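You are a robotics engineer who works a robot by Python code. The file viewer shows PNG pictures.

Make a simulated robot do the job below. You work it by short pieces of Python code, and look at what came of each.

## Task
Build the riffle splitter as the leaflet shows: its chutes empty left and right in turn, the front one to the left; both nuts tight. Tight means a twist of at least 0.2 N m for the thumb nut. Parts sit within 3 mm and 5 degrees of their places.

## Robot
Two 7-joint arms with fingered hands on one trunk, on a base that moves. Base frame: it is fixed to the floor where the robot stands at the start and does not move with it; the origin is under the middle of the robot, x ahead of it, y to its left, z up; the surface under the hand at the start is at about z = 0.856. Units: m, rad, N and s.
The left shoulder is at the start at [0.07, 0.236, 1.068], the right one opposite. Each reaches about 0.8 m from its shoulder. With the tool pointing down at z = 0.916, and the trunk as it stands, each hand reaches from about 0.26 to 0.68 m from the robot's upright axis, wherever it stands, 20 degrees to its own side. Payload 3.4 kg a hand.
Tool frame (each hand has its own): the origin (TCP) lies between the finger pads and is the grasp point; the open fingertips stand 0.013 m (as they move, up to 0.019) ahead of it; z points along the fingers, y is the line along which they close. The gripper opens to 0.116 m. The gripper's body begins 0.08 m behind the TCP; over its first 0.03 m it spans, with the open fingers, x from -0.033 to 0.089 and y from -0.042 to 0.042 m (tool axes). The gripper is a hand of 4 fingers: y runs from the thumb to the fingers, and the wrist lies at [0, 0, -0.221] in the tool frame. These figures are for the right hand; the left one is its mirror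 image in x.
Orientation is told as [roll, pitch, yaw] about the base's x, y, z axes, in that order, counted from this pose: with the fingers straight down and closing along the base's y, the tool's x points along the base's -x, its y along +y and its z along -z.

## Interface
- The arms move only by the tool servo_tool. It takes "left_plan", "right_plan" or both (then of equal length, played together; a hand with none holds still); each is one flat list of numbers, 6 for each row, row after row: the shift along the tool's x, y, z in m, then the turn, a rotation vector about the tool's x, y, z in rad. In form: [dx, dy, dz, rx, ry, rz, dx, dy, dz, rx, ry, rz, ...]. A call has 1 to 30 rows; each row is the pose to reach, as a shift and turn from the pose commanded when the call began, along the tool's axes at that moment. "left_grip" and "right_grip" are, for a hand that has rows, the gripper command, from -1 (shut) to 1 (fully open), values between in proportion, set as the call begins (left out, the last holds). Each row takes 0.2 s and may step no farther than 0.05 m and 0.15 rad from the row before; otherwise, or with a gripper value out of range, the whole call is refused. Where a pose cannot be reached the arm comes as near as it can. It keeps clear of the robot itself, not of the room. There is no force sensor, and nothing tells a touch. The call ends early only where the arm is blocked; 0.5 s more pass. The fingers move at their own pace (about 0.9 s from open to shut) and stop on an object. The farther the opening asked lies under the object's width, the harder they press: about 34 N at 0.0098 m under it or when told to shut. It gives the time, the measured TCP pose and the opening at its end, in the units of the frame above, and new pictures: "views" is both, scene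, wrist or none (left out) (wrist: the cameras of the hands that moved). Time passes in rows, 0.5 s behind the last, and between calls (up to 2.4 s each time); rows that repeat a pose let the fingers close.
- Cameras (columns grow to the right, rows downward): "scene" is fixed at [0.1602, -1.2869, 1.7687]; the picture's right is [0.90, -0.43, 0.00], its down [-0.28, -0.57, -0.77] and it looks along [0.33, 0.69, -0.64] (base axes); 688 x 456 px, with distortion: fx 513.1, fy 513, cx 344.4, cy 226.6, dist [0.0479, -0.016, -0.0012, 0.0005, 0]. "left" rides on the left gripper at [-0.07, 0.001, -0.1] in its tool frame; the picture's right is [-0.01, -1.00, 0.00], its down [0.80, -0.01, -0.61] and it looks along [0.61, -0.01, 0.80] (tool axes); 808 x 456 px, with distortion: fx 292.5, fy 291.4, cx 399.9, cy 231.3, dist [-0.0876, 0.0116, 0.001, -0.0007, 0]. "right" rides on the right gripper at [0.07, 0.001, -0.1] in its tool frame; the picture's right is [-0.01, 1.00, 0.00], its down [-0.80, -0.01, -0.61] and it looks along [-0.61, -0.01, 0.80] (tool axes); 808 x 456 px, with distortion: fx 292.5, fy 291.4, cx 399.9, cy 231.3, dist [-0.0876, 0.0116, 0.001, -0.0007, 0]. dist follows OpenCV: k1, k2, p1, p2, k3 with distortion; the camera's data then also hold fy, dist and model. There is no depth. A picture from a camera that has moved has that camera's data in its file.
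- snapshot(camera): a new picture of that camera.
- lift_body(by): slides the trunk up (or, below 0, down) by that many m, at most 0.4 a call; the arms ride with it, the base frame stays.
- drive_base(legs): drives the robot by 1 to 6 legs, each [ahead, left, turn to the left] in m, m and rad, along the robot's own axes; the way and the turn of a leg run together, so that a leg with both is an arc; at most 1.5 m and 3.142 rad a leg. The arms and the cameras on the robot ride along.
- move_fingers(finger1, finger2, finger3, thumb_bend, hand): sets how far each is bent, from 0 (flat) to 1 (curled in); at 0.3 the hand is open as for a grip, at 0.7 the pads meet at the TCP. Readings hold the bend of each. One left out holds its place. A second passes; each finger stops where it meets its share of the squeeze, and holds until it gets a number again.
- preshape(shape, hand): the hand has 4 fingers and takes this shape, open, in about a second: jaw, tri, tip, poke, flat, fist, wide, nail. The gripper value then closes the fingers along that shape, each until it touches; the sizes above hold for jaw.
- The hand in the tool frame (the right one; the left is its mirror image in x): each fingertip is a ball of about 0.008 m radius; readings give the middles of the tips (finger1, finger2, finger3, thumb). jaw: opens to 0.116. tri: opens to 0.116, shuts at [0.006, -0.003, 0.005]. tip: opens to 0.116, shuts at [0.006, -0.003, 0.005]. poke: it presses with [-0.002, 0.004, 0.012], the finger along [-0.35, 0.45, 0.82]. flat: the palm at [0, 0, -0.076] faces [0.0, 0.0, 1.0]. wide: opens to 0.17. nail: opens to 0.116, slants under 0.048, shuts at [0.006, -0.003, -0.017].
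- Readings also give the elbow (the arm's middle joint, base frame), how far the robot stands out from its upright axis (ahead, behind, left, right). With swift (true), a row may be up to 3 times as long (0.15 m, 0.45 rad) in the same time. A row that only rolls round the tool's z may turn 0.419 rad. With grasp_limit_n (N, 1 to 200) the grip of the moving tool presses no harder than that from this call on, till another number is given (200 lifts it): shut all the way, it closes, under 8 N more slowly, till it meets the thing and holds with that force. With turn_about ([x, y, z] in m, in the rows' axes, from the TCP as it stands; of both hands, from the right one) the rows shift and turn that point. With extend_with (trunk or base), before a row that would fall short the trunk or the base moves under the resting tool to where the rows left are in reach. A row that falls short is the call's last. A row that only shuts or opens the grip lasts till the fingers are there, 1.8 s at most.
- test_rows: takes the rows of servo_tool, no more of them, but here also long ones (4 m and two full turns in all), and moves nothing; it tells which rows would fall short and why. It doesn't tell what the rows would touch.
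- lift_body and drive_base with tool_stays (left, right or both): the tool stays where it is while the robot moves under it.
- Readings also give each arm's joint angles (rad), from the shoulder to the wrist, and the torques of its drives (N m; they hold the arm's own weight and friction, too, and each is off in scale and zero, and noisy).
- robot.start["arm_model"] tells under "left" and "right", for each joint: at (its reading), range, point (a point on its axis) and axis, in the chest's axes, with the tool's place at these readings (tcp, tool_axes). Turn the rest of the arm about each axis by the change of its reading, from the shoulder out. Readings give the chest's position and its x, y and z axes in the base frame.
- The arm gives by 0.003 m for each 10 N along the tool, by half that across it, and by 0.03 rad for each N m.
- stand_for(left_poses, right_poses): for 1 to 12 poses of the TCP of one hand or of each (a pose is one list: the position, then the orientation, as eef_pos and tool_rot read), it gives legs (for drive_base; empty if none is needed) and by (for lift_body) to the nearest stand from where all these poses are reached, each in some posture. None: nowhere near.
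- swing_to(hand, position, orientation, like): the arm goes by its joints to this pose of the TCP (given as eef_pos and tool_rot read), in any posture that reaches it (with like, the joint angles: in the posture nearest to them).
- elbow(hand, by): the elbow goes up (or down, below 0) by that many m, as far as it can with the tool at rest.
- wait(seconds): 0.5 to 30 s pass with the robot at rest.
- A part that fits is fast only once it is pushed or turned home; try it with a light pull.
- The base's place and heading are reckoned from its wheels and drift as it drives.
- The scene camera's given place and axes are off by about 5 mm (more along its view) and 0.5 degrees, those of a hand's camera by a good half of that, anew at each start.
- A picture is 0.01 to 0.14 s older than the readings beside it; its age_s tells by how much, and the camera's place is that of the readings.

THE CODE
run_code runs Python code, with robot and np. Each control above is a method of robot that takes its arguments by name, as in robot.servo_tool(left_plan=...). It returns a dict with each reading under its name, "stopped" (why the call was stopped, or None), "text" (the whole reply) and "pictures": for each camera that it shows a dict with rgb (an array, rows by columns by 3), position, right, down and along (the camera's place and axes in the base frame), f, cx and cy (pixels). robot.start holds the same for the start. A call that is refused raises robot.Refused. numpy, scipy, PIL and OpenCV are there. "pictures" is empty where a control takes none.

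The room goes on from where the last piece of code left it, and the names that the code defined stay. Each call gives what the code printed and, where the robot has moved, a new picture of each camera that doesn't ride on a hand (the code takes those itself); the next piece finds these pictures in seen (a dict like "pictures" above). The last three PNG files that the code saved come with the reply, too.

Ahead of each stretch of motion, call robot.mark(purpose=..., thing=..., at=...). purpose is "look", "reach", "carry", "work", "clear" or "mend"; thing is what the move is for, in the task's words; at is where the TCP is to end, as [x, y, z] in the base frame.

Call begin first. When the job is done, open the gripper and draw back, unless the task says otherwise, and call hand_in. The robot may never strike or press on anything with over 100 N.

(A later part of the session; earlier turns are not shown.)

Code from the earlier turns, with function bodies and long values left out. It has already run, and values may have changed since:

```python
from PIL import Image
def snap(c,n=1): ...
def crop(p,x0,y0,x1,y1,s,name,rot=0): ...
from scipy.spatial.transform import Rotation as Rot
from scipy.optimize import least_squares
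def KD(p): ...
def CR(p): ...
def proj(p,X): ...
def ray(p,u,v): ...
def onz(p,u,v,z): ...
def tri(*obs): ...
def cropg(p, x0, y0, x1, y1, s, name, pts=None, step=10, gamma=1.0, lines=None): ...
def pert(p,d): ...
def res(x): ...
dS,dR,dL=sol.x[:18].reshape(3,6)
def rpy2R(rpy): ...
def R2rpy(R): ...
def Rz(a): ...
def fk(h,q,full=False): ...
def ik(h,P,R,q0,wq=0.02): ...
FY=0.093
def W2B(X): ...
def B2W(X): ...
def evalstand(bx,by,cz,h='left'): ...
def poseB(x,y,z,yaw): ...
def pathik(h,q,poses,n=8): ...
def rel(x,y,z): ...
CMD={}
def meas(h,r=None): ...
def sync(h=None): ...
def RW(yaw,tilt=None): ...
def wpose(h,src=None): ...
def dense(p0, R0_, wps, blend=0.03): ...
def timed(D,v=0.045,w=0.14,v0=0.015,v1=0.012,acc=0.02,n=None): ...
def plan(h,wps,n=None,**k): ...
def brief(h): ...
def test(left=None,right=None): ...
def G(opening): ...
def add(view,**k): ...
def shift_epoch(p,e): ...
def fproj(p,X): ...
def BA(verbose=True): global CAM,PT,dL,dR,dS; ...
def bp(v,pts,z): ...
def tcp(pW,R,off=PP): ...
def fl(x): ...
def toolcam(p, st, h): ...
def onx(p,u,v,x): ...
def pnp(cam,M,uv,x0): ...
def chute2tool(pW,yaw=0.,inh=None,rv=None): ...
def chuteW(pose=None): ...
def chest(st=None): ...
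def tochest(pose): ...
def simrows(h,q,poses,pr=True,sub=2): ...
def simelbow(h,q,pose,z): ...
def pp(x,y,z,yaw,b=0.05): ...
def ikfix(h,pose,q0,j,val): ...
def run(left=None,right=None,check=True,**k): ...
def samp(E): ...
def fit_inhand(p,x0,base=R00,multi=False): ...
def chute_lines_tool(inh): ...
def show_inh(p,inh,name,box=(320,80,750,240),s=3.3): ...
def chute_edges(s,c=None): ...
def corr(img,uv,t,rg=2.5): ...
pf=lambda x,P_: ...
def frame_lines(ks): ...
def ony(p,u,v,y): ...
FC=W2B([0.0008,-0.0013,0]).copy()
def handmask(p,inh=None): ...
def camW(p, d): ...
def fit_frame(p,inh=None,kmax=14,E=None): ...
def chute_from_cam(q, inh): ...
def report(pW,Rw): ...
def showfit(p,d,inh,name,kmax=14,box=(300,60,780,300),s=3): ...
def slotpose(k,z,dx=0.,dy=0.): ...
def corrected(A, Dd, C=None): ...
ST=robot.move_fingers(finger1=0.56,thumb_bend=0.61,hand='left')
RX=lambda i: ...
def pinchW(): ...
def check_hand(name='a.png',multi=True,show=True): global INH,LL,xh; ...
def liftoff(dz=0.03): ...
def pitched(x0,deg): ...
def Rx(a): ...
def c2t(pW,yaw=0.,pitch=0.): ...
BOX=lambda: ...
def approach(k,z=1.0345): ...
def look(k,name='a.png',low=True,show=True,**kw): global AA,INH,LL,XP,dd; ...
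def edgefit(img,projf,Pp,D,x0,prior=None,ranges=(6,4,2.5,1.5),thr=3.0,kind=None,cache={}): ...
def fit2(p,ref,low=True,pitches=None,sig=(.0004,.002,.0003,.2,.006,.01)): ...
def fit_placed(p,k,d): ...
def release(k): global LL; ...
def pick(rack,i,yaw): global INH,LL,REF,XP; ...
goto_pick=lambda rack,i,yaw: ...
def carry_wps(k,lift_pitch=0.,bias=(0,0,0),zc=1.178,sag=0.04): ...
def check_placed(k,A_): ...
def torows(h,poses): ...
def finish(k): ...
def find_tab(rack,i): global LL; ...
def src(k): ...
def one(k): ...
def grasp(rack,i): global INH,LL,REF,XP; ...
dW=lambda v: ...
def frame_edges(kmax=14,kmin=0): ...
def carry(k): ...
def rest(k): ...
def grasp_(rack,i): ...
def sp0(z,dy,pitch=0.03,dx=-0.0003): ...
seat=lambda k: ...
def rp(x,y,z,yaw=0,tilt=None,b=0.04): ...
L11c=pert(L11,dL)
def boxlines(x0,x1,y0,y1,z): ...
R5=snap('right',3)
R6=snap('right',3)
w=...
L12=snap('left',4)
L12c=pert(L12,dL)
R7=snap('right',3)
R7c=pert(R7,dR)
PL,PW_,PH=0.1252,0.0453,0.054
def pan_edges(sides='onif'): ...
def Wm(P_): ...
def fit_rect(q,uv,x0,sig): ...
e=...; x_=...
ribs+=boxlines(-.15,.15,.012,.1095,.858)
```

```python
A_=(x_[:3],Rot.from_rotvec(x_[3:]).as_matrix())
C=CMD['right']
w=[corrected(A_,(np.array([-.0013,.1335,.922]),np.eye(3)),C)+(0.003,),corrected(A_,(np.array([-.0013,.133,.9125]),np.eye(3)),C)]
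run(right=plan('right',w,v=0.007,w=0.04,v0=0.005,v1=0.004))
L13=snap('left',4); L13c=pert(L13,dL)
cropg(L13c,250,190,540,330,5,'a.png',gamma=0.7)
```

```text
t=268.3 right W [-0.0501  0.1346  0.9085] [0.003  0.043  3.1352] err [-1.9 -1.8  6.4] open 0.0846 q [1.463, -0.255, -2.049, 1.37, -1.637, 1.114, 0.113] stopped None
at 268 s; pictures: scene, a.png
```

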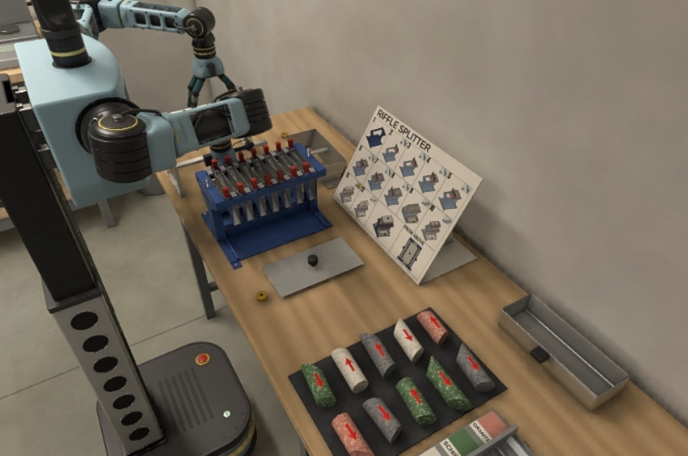

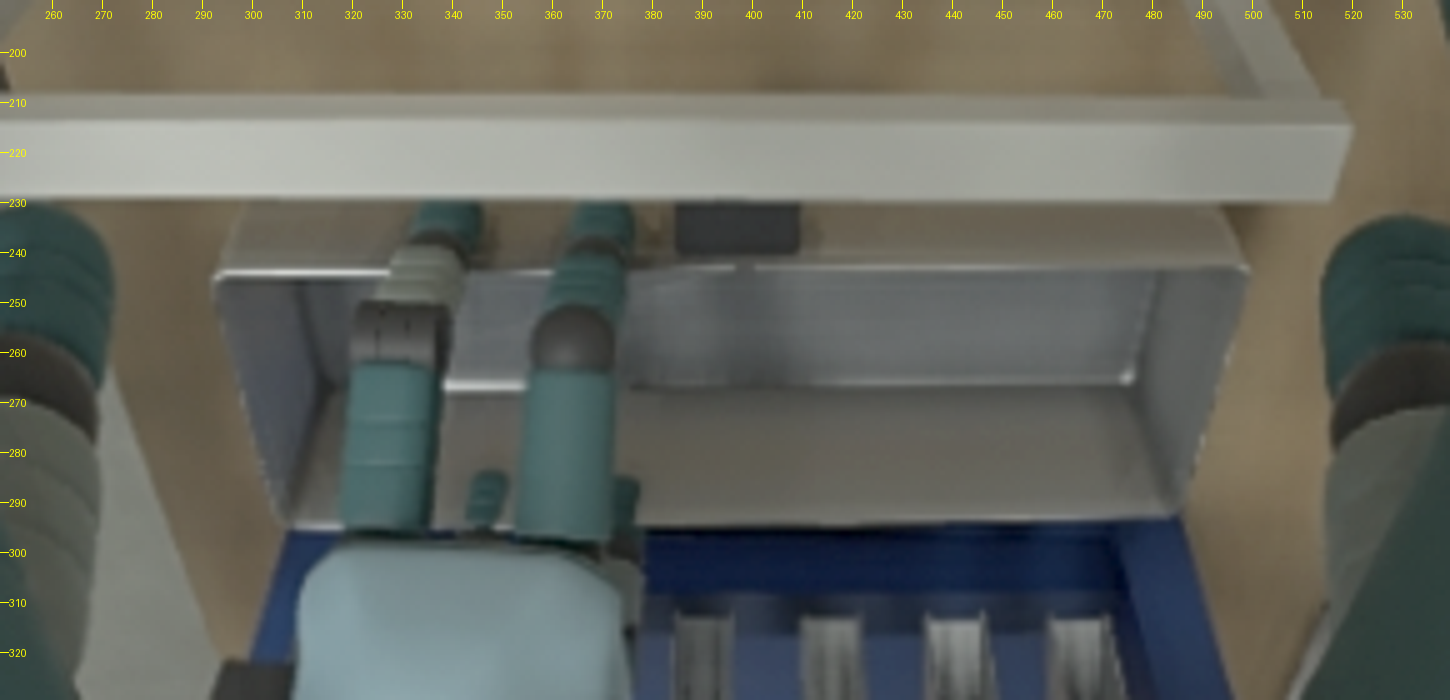

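```python
x_,e=fit_rect(L13c,np.array([(291.5,244.3),(499.7,242.7),(306,295.5),(485.7,293)]),np.array([0,.133,.916,0,.01,0]),np.array([.01,.002,.003,.02,.05,.01]))
print(x_[:3]*1000,np.degrees(x_[3:]),e)
Rm=Rot.from_rotvec(x_[3:])
print((Rm.apply([[-PL,-PW_,-PH],[PL,-PW_,-PH],[-PL,PW_,-PH],[PL,PW_,-PH]])+x_[:3])*1000)
print(ST['right_joint torques'])
R8=snap('right',3); cropg(pert(R8,dR),400,0,808,400,3,'b.png',step=20,gamma=0.55)
```

```text
[ -2.2026 132.5204 916.8181] [-1.0355  1.3813 -0.0723] [ 0.1  0.5 -0.1  0.  -0.3 -0.6  0.3 -0.1]
[[-128.7157   86.4381  866.6785]
 [ 121.6113   86.0676  860.6454]
 [-128.6211  177.0232  865.0399]
 [ 121.7059  176.6527  859.0069]]
[6.76, -1.33, 2.99, 0.41, 0.13, 0.05, -0.07]
at 268 s; pictures: b.png
```

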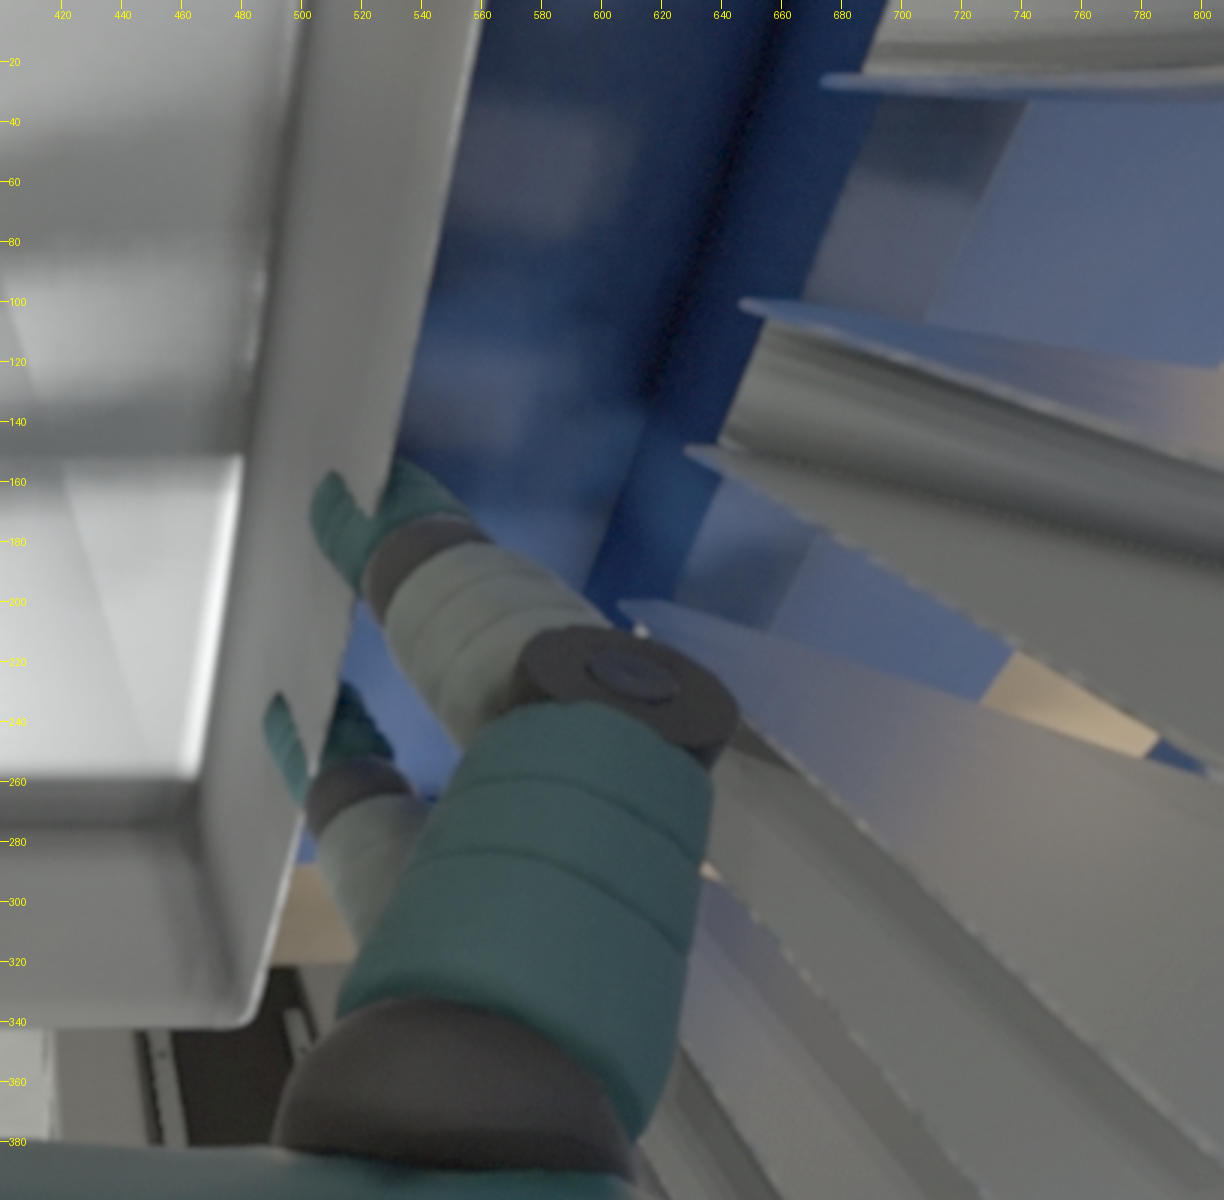

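```python
robot.mark(purpose='mend',thing='pan',at=fl(CMD['right'][0]+dW([.0025,0,.002])))
p,R_=CMD['right']
run(right=[(p+dW([0.0005,0,.007]),R_),(p+dW([.0025,0,.007]),R_),(p+dW([.0025,0,.004]),R_),(p+dW([.002,0,.001]),R_)])
L13=snap('left',4); L13c=pert(L13,dL)
cropg(L13c,270,220,520,310,6,'a.png',gamma=0.7)
```

```text
t=269.7 right W [-0.0492  0.136   0.9044] [-0.004   0.048   3.1342] err [-2.9 -0.4  1.3] open 0.0846 q [1.456, -0.255, -2.058, 1.365, -1.648, 1.101, 0.117] stopped None
at 270 s; pictures: scene, a.png
```

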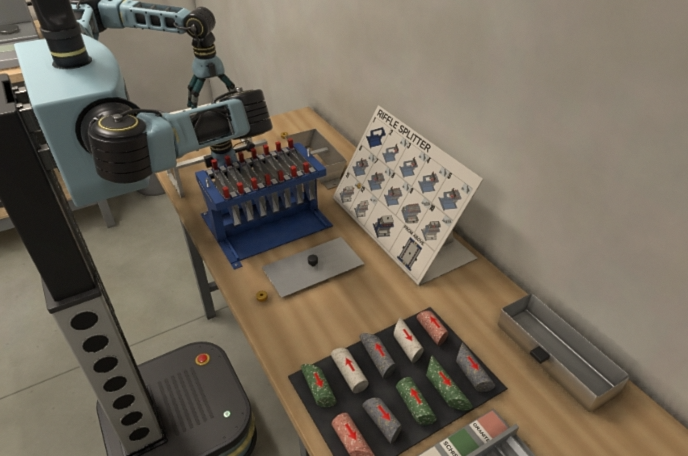

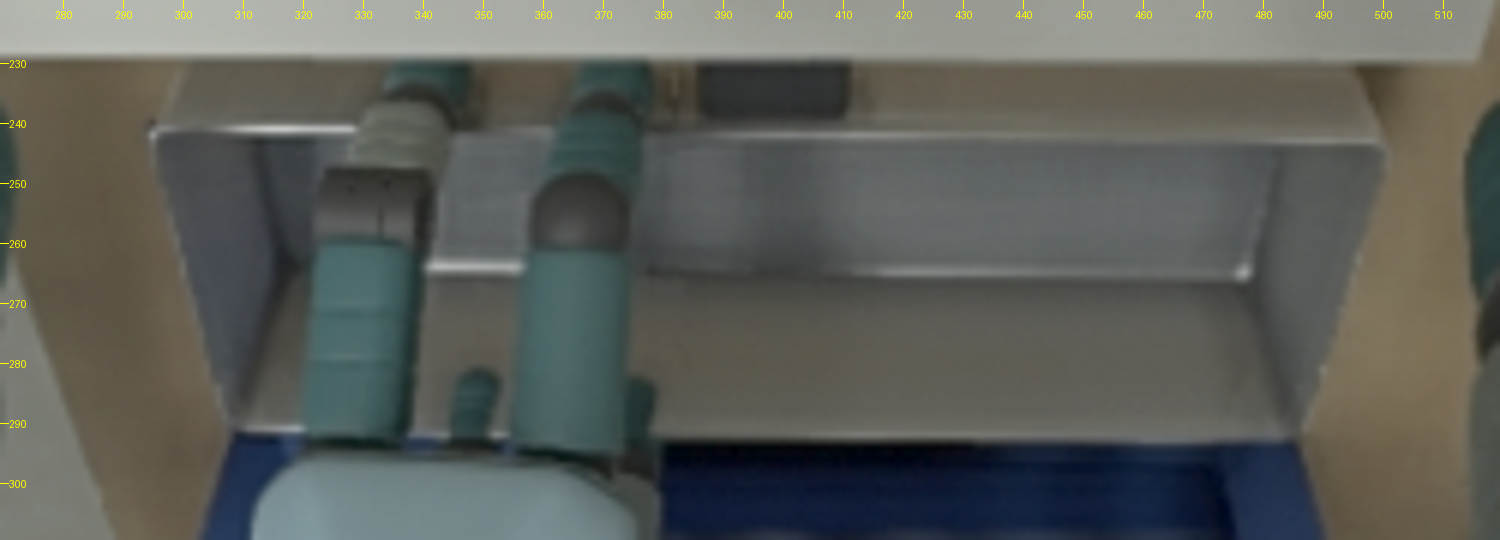

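```python
robot.mark(purpose='clear',thing='pan',at=fl(W2B([0.0,-0.36,1.10])))
run(right=[CMD['right']],right_grip=G(0.104),quiet=True)
c=B2W(CMD['right'][0])
wr=[(W2B([c[0],c[1]+0.004,0.94]),CMD['right'][1],0.01),rp(c[0],0.145,1.11,np.pi,b=0.03),rp(-0.02,-0.12,1.12,2.1,b=0.1),rp(0.0,-0.36,1.10,1.0)]
pr=plan('right',wr,w=0.148,v0=0.01)
QP=np.array([0.019,0,0.005])
def qp(y,z,lean,b=0.005,x=0.0):
    R_=RW(np.pi/2,[lean,0,0]); return (tcp([x,y,z],R_,QP),R_,b)
wl=[qp(0.185,1.03,0.21,0.03),qp(0.180,0.930,0.21),qp(0.192,0.915,0.21),qp(0.192,0.891,0.21)]
pl=plan('left',wl,v=0.025,v1=0.006,v0=0.01)
n0=len(pr)-len(pl); print(len(pr),len(pl),[B2W(p[0]).round(2).tolist() for p in pr[n0-1:n0+2]])
n0=max(n0,11); 
run(right=pr[:n0],quiet=True)
L14=snap('left',3); L14c=pert(L14,dL); cropg(L14c,270,200,520,320,6,'a.png',gamma=0.7)
robot.mark(purpose='reach',thing='pan',at=fl(wl[-1][0]))
m=max(len(pl),len(pr)-n0); prr=pr[n0:]+[pr[-1]]*(m-len(pr[n0:])); pl=pl+[pl[-1]]*(m-len(pl))
run(pl,prr,left_grip=G(0.043))
L15=snap('left',3); cropg(pert(L15,dL),0,0,808,456,1.8,'b.png',step=50,gamma=0.8)
```

```text
21 12 [[-0.03, 0.01, 1.12], [-0.03, -0.03, 1.12], [-0.03, -0.06, 1.12]]
t=278.1 left W [-0.0012  0.2109  0.9002] [ 0.001 -0.209  1.573] err [-1.2  1.4  0.3] open 0.0428 q [1.499, 0.735, -2.105, 1.916, -1.913, 1.251, 1.297] stopped None
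t=278.1 right W [-0.0018 -0.3632  1.0994] [ 0.003 -0.001  1.005] err [-1.8 -3.2 -0.6] open 0.1043 q [1.957, 1.492, -1.913, 2.07, -1.524, 1.593, 1.143] stopped None
at 278 s; pictures: scene, a.png, b.png
```

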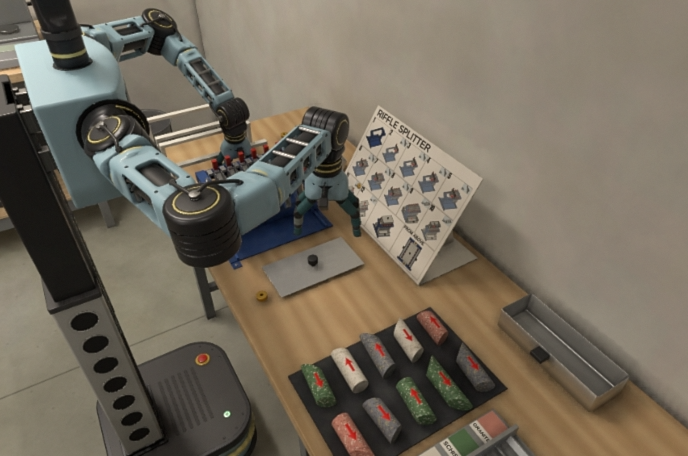

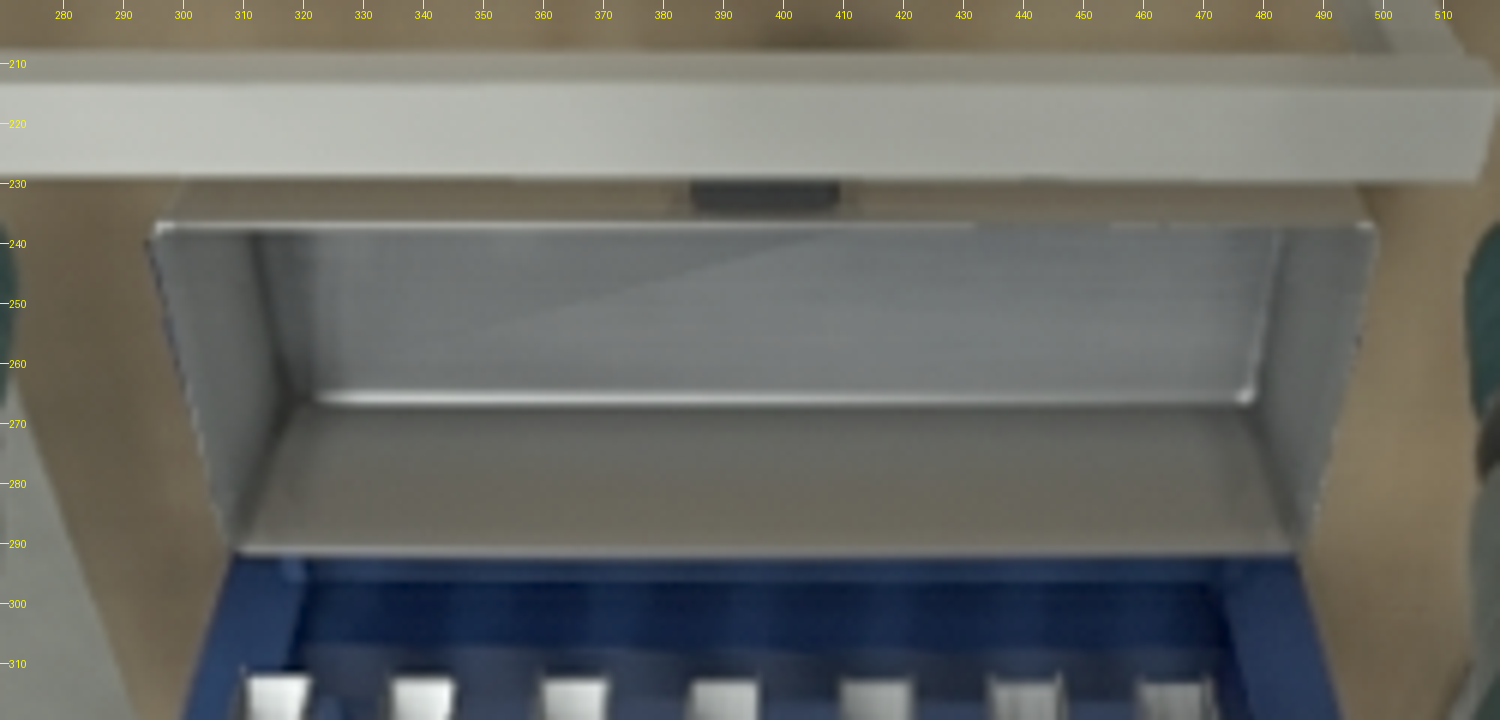

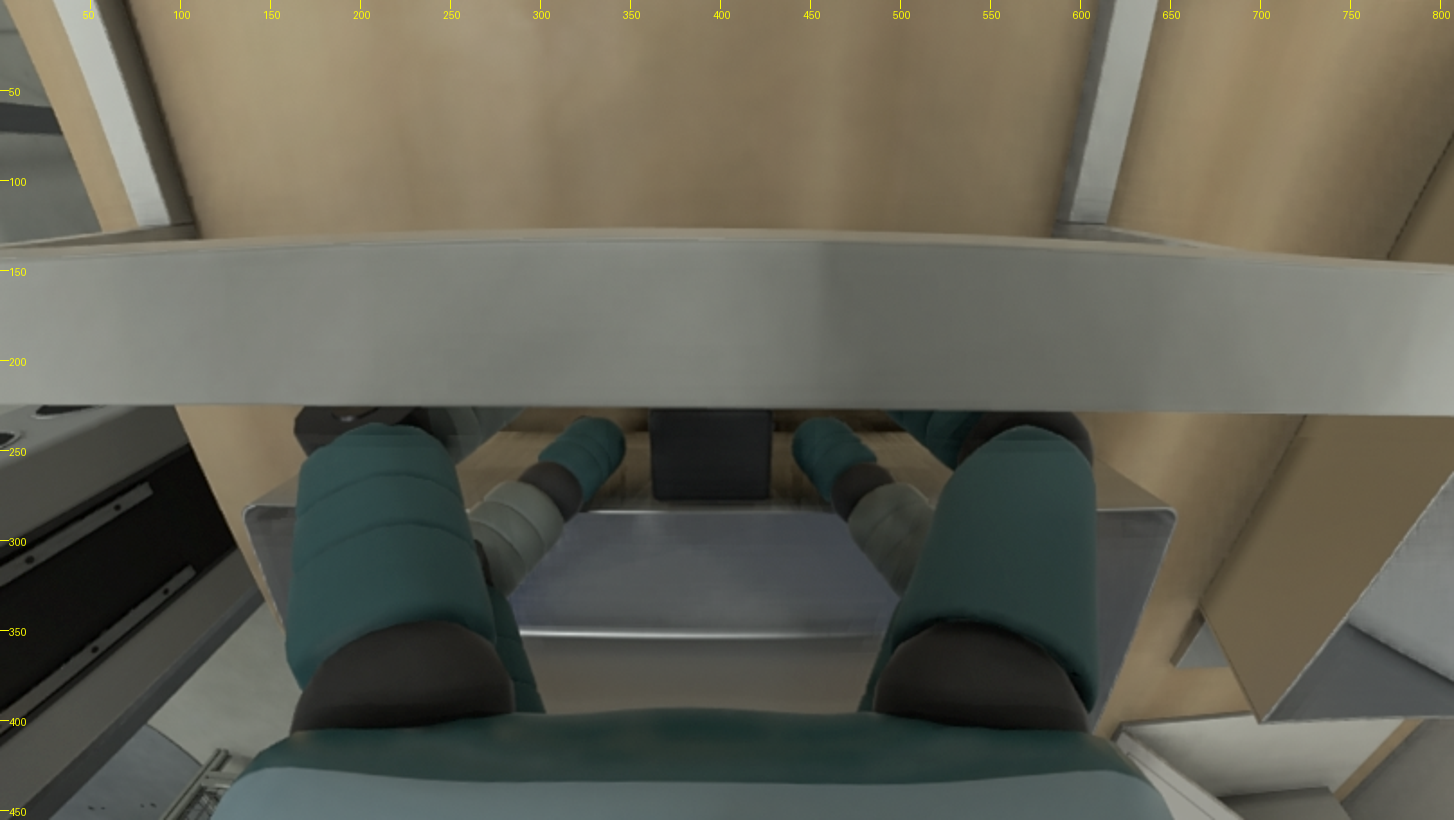

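```python
robot.mark(purpose='work',thing='pan',at=fl(qp(0.108,0.888,0)[0]))
run(plan('left',[qp(0.168,0.889,0.0,0.008,0.0008),qp(0.112,0.888,0,x=0.0008)],v=0.012,w=0.07,v0=0.005,v1=0.004))
L16=snap('left',3); L16c=pert(L16,dL); cropg(L16c,0,0,808,456,2,'b.png',step=50,gamma=0.7)
print(ST['left_joint torques'],ST['left_fingertips'])
```

```text
t=280.2 left W [0.001  0.1326 0.891 ] [0.001 0.002 1.573] err [ 0.2  1.6 -2. ] open 0.0427 q [1.426, 0.644, -2.025, 1.868, -1.871, 1.096, 1.321] stopped None
[10.35, -1.47, 6.02, 1.49, 0.05, -0.71, 0.06] [[-0.0184, 0.0291, 0.005], [0.0184, 0.0291, 0.0038], [0.0189, -0.0298, 0.0056], [-0.0182, -0.0294, 0.0053]]
at 280 s; pictures: scene, b.png
```

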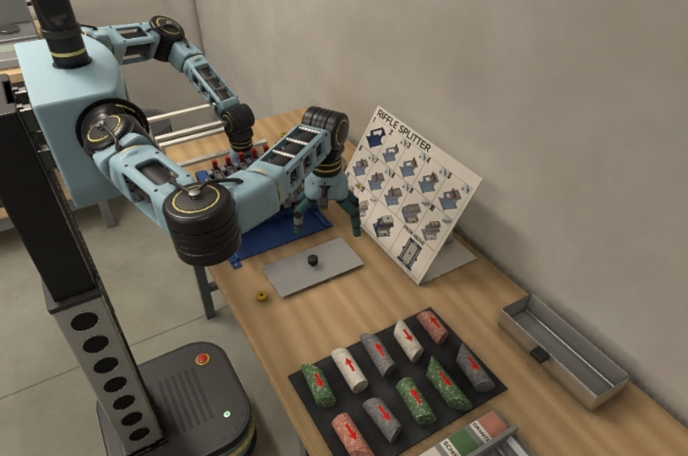

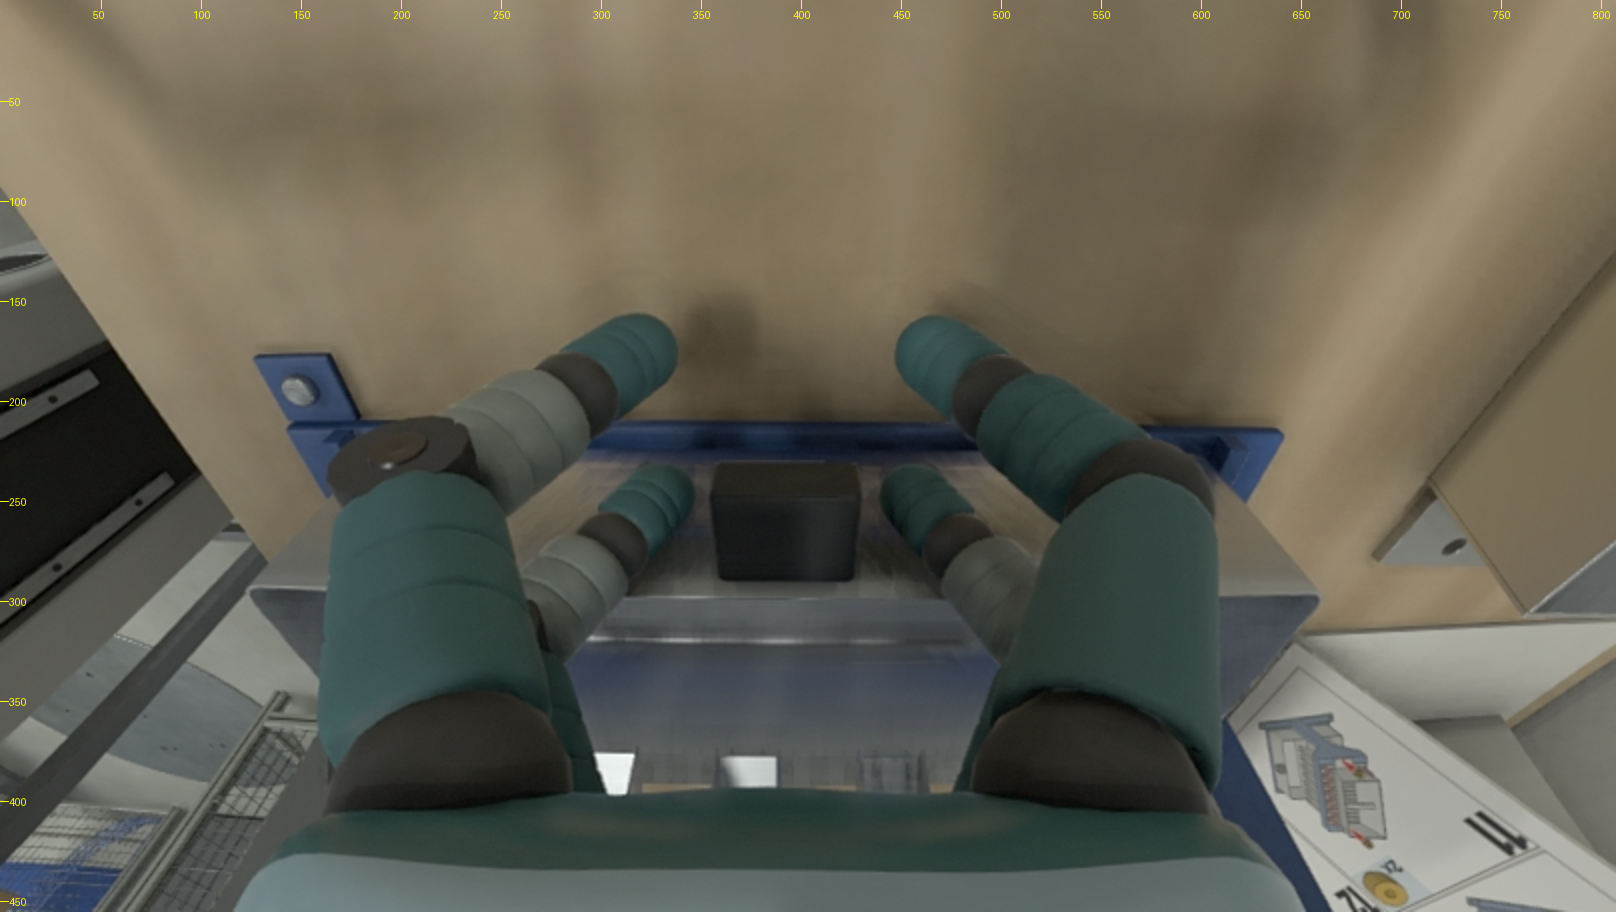

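```python
def rimY(q): return bp(q,[(124,293.5),(400,299),(659.5,297)],0.912)*1000
print(rimY(L16c),'plate edge',bp(L16c,[(143,212),(400,212),(641,215)],0.858)*1000)
run(plan('left',[qp(0.1055,0.889,0,x=0.0008)],v=0.003,v0=0.003,v1=0.002))
L17=snap('left',3); L17c=pert(L17,dL)
cropg(L17c,100,160,700,340,2.6,'a.png',step=20,gamma=0.7)
print(ST['left_joint torques'],ST['left_fingertips'])
cropg(L17c,600,310,808,456,7,'b.png',step=200); Image.open('b.png').rotate(150,expand=True,resample=Image.BICUBIC).save('b.png')
```

```text
[[-126.5443  100.6565  912.    ]
 [   3.3031  101.5095  912.    ]
 [ 126.8222  100.8477  912.    ]] plate edge [[-150.4124  110.682   858.    ]
 [   3.273   111.2123  858.    ]
 [ 148.437   111.6281  858.    ]]
t=281.1 left W [0.001  0.1316 0.8918] [0.001 0.002 1.574] err [ 0.2  7.1 -2.2] open 0.0427 q [1.424, 0.637, -2.021, 1.866, -1.868, 1.103, 1.326] stopped None
[11.19, -4.68, 9.17, 3.26, 0.42, -2.37, 0.02] [[-0.0184, 0.0291, 0.005], [0.019, 0.0301, 0.0048], [0.0198, -0.0283, 0.0045], [-0.0182, -0.0294, 0.0053]]
at 281 s; pictures: scene, a.png, b.png
```

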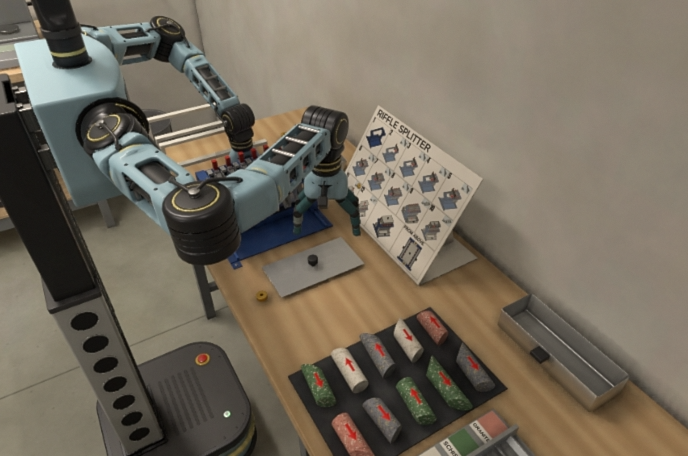

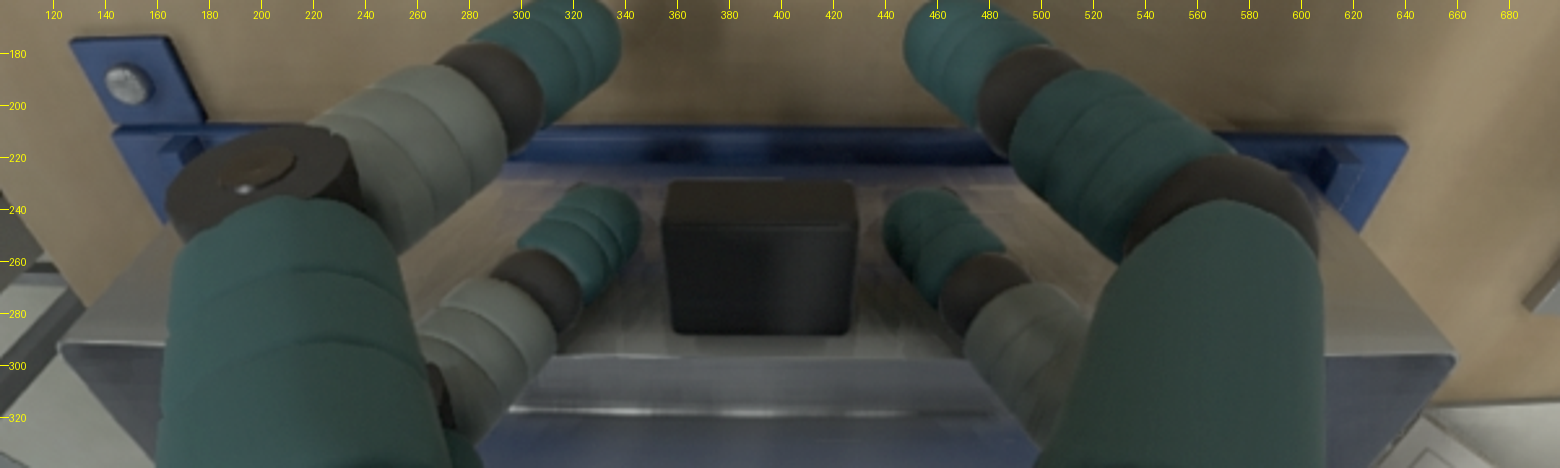

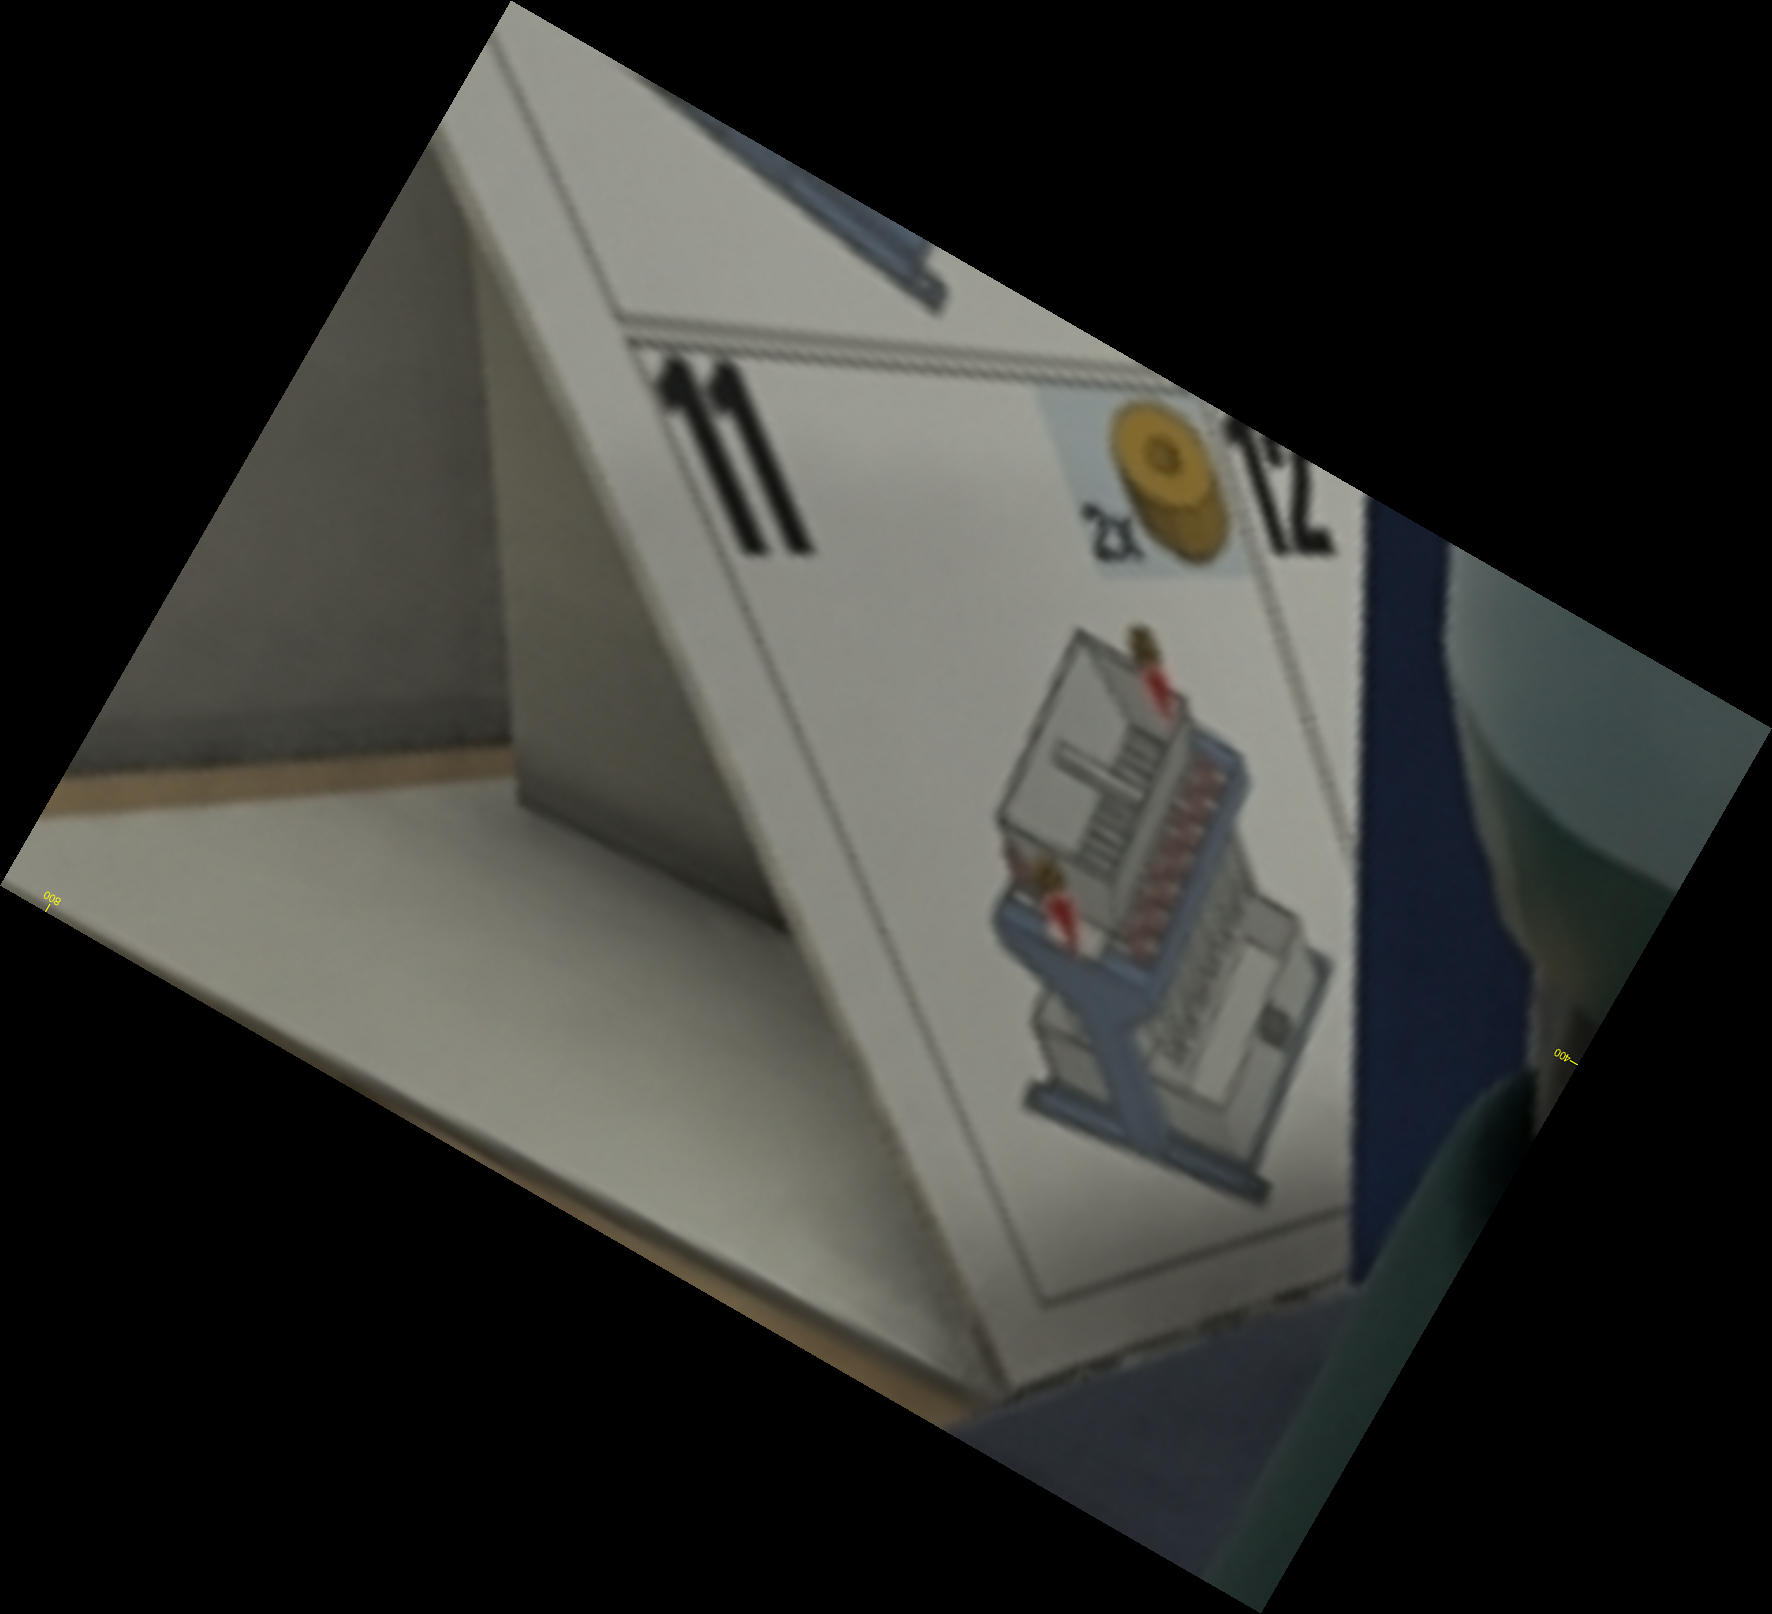

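```python
print('far edge',bp(CAM['R2'],[(100,296.5),(330,300),(700,293)],0.855))
def standchest(bx,by,hd,cz=1.308):
    A=Rz(FY+hd); return W2B([bx,by,cz]),A
_chest=chest
def simat(stand,h,q,start,wps,**k):
    global chest
    chest=lambda st=None:standchest(*stand)
    try: q=simrows(h,q,timed(dense(*start,wps),**k),sub=1)
    finally: chest=_chest
    return q
def ride(pose,stand):
    c0,A0=_chest(); c1,A1=standchest(*stand); T=A1@A0.T
    return c1+T@(pose[0]-c0),T@pose[1]
print(B2W(_chest()[0]),ST['robot x, y, heading'])
S2=(-0.32,-0.42,0.6)
s=ride(CMD['right'],S2); print(B2W(s[0]))
a=[rp(.341,-.675,.96,np.pi/2),rp(.341,-.675,.896,np.pi/2)]
q=simat(S2,'right',ST['right_joint angles'],s,a)
b=[rp(.341,-.675,.965,np.pi/2),rp(.10,-.58,.965,2.2,b=.1),rp(-.047,-.35,.965,np.pi,b=.1),rp(-.047,-.16,.95,np.pi),rp(-.047,-.133,.90,np.pi)]
q=simat(S2,'right',q,a[-1][:2],b)
c=[rp(-.047,-.15,.96,np.pi),rp(0,-.173,.96,np.pi/2,[.35,0,0]),rp(0,-.173,.895,np.pi/2,[.35,0,0]),rp(0,-.097,.895,np.pi/2,[.35,0,0])]
q=simat(S2,'right',q,b[-1][:2],c)
```

```text
far edge [[ 0.4357 -1.1733  0.855 ]
 [ 0.4326 -0.5496  0.855 ]
 [ 0.4358  0.4097  0.855 ]]
[-0.3904  0.0045  1.3055] [0.0419, -0.2112, 0.098]
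[ 0.2079 -0.5016  1.1027]
[ 1.49  1.3  -2.16  1.14 -1.28  0.96  0.35] maxerr 0.0003 0.001 elbow [ 0.16 -0.49 -0.02]
[ 1.29 -0.04 -1.86  1.34 -1.79  1.24  0.49] maxerr 0.0075 0.036 elbow [ 0.33 -0.2  -0.08]
[ 1.11  0.18 -1.68  1.45 -2.15  1.02  2.  ] maxerr 0.0002 0.001 elbow [ 0.31 -0.26 -0.12]
at 281 s; pictures: none, as the robot has not moved
```

```python
p=snap('scene')
from PIL import Image
Image.fromarray(p['rgb']).resize((1376,912),Image.LANCZOS).save('scene.png')
```

```text
at 281 s; pictures: scene.png
```

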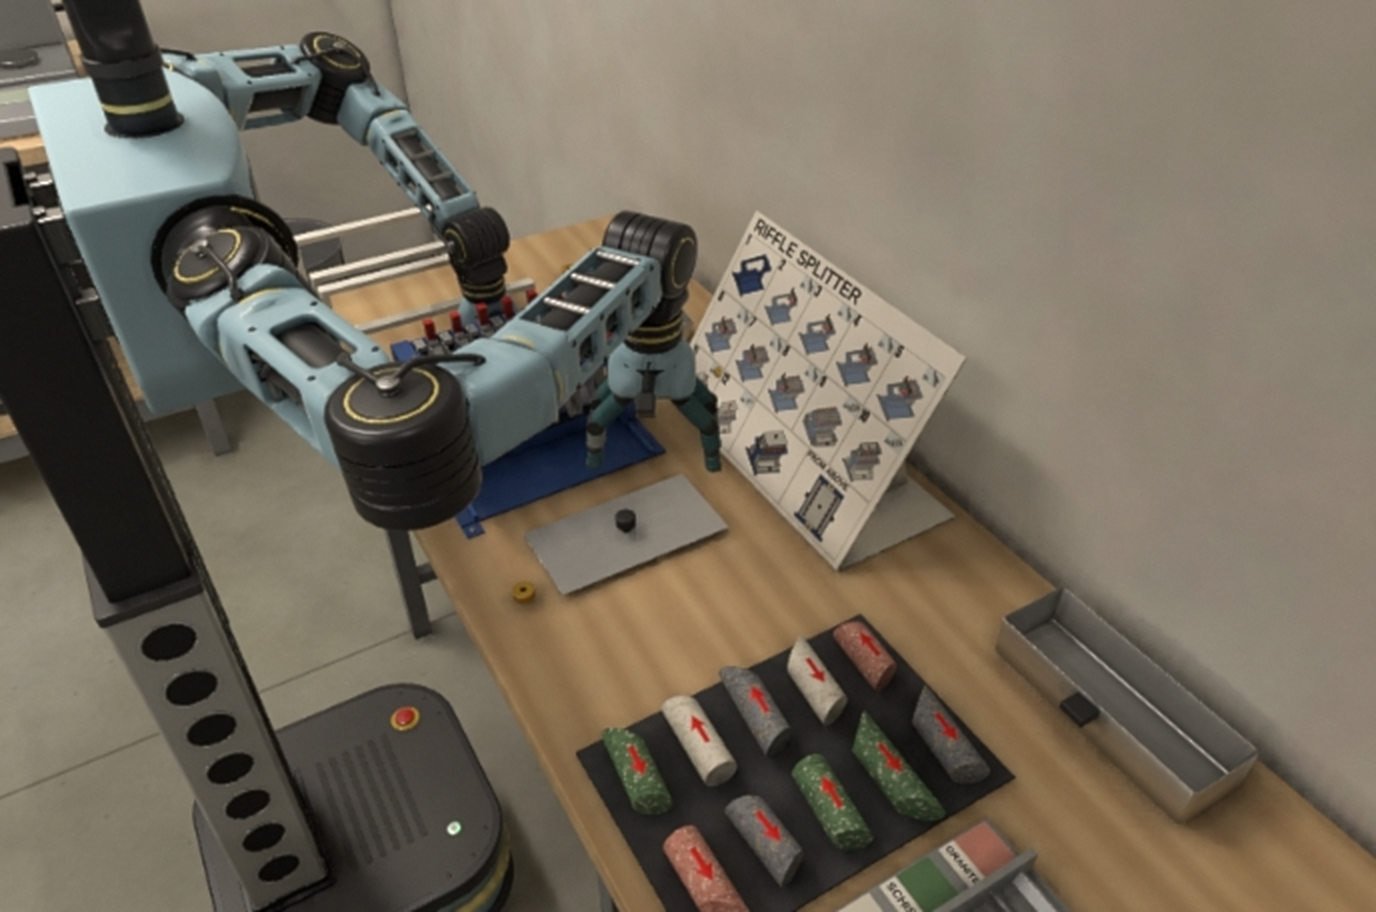

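```python
brief('left'); brief('right')
print(ST['left_fingertips'])
wps=[rp(0.0,0.150,0.896,np.pi/2,b=0.01),rp(0.0,0.165,1.00,np.pi/2,b=0.04),rp(0.0,0.30,1.10,1.2,b=0.08),rp(-0.10,0.42,1.12,0.6)]
pl=plan('left',wps)
print(len(pl)); test(left=pl)
q=simrows('left',ST['left_joint angles'],pl)
```

```text
t=281.1 left W [0.001  0.1316 0.8918] [0.001 0.002 1.574] err [ 0.2  7.1 -2.2] open 0.0427 q [1.424, 0.637, -2.021, 1.866, -1.868, 1.103, 1.326] stopped None
t=281.1 right W [-0.0005 -0.3593  1.1007] [0.003 0.001 1.005] err [-0.5  0.7  0.7] open 0.1043 q [1.953, 1.492, -1.915, 2.072, -1.525, 1.588, 1.143] stopped None
[[-0.0184, 0.0291, 0.005], [0.019, 0.0301, 0.0048], [0.0198, -0.0283, 0.0045], [-0.0182, -0.0294, 0.0053]]
12
every row is in reach
left fingertips at the last pose, as now bent (base frame): [[0.296, 0.27, 1.116], [0.266, 0.246, 1.116], [0.304, 0.201, 1.117], [0.333, 0.225, 1.116]]
[ 1.92  1.92 -1.73  2.3  -1.54  1.78 -0.58] maxerr 0.0 0.0 elbow [ 0.01  0.5  -0.03]
at 281 s; pictures: scene
```

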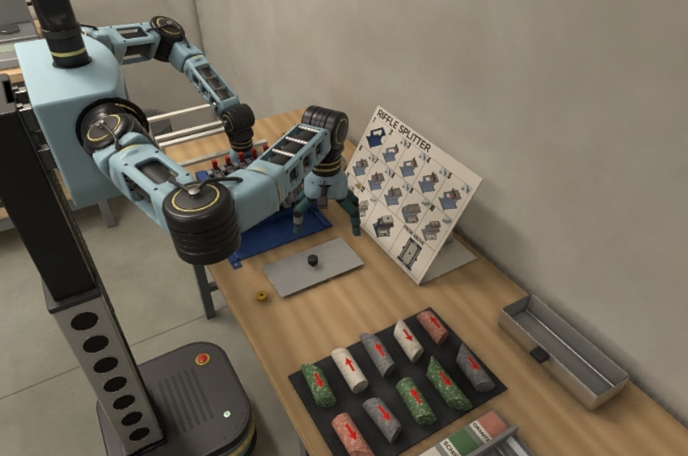

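```python
wps=[rp(0.0,0.150,0.896,np.pi/2,b=0.01),rp(0.0,0.165,1.00,np.pi/2,b=0.04),rp(0.0,0.30,1.10,1.2,b=0.08),rp(-0.10,0.42,1.12,0.6)]
robot.mark(purpose='clear',thing='first pan',at=list(map(float,wps[-1][0])))
r=run(left=plan('left',wps))
brief('left')
pL=snap('left',2)
Image.fromarray(pL['rgb']).resize((1616,912),Image.LANCZOS).save('l.png')
```

```text
t=284.1 left W [-0.1007  0.4198  1.1204] [-0.001  0.003  0.601] err [-0.7 -0.2  0.4] open 0.042 q [1.99, 1.932, -1.784, 2.299, -1.557, 1.801, -0.586] stopped None
t=284.1 left W [-0.1007  0.4198  1.1204] [-0.001  0.003  0.601] err [-0.7 -0.2  0.4] open 0.042 q [1.99, 1.932, -1.784, 2.299, -1.557, 1.801, -0.586] stopped None
at 284 s; pictures: scene, l.png
```

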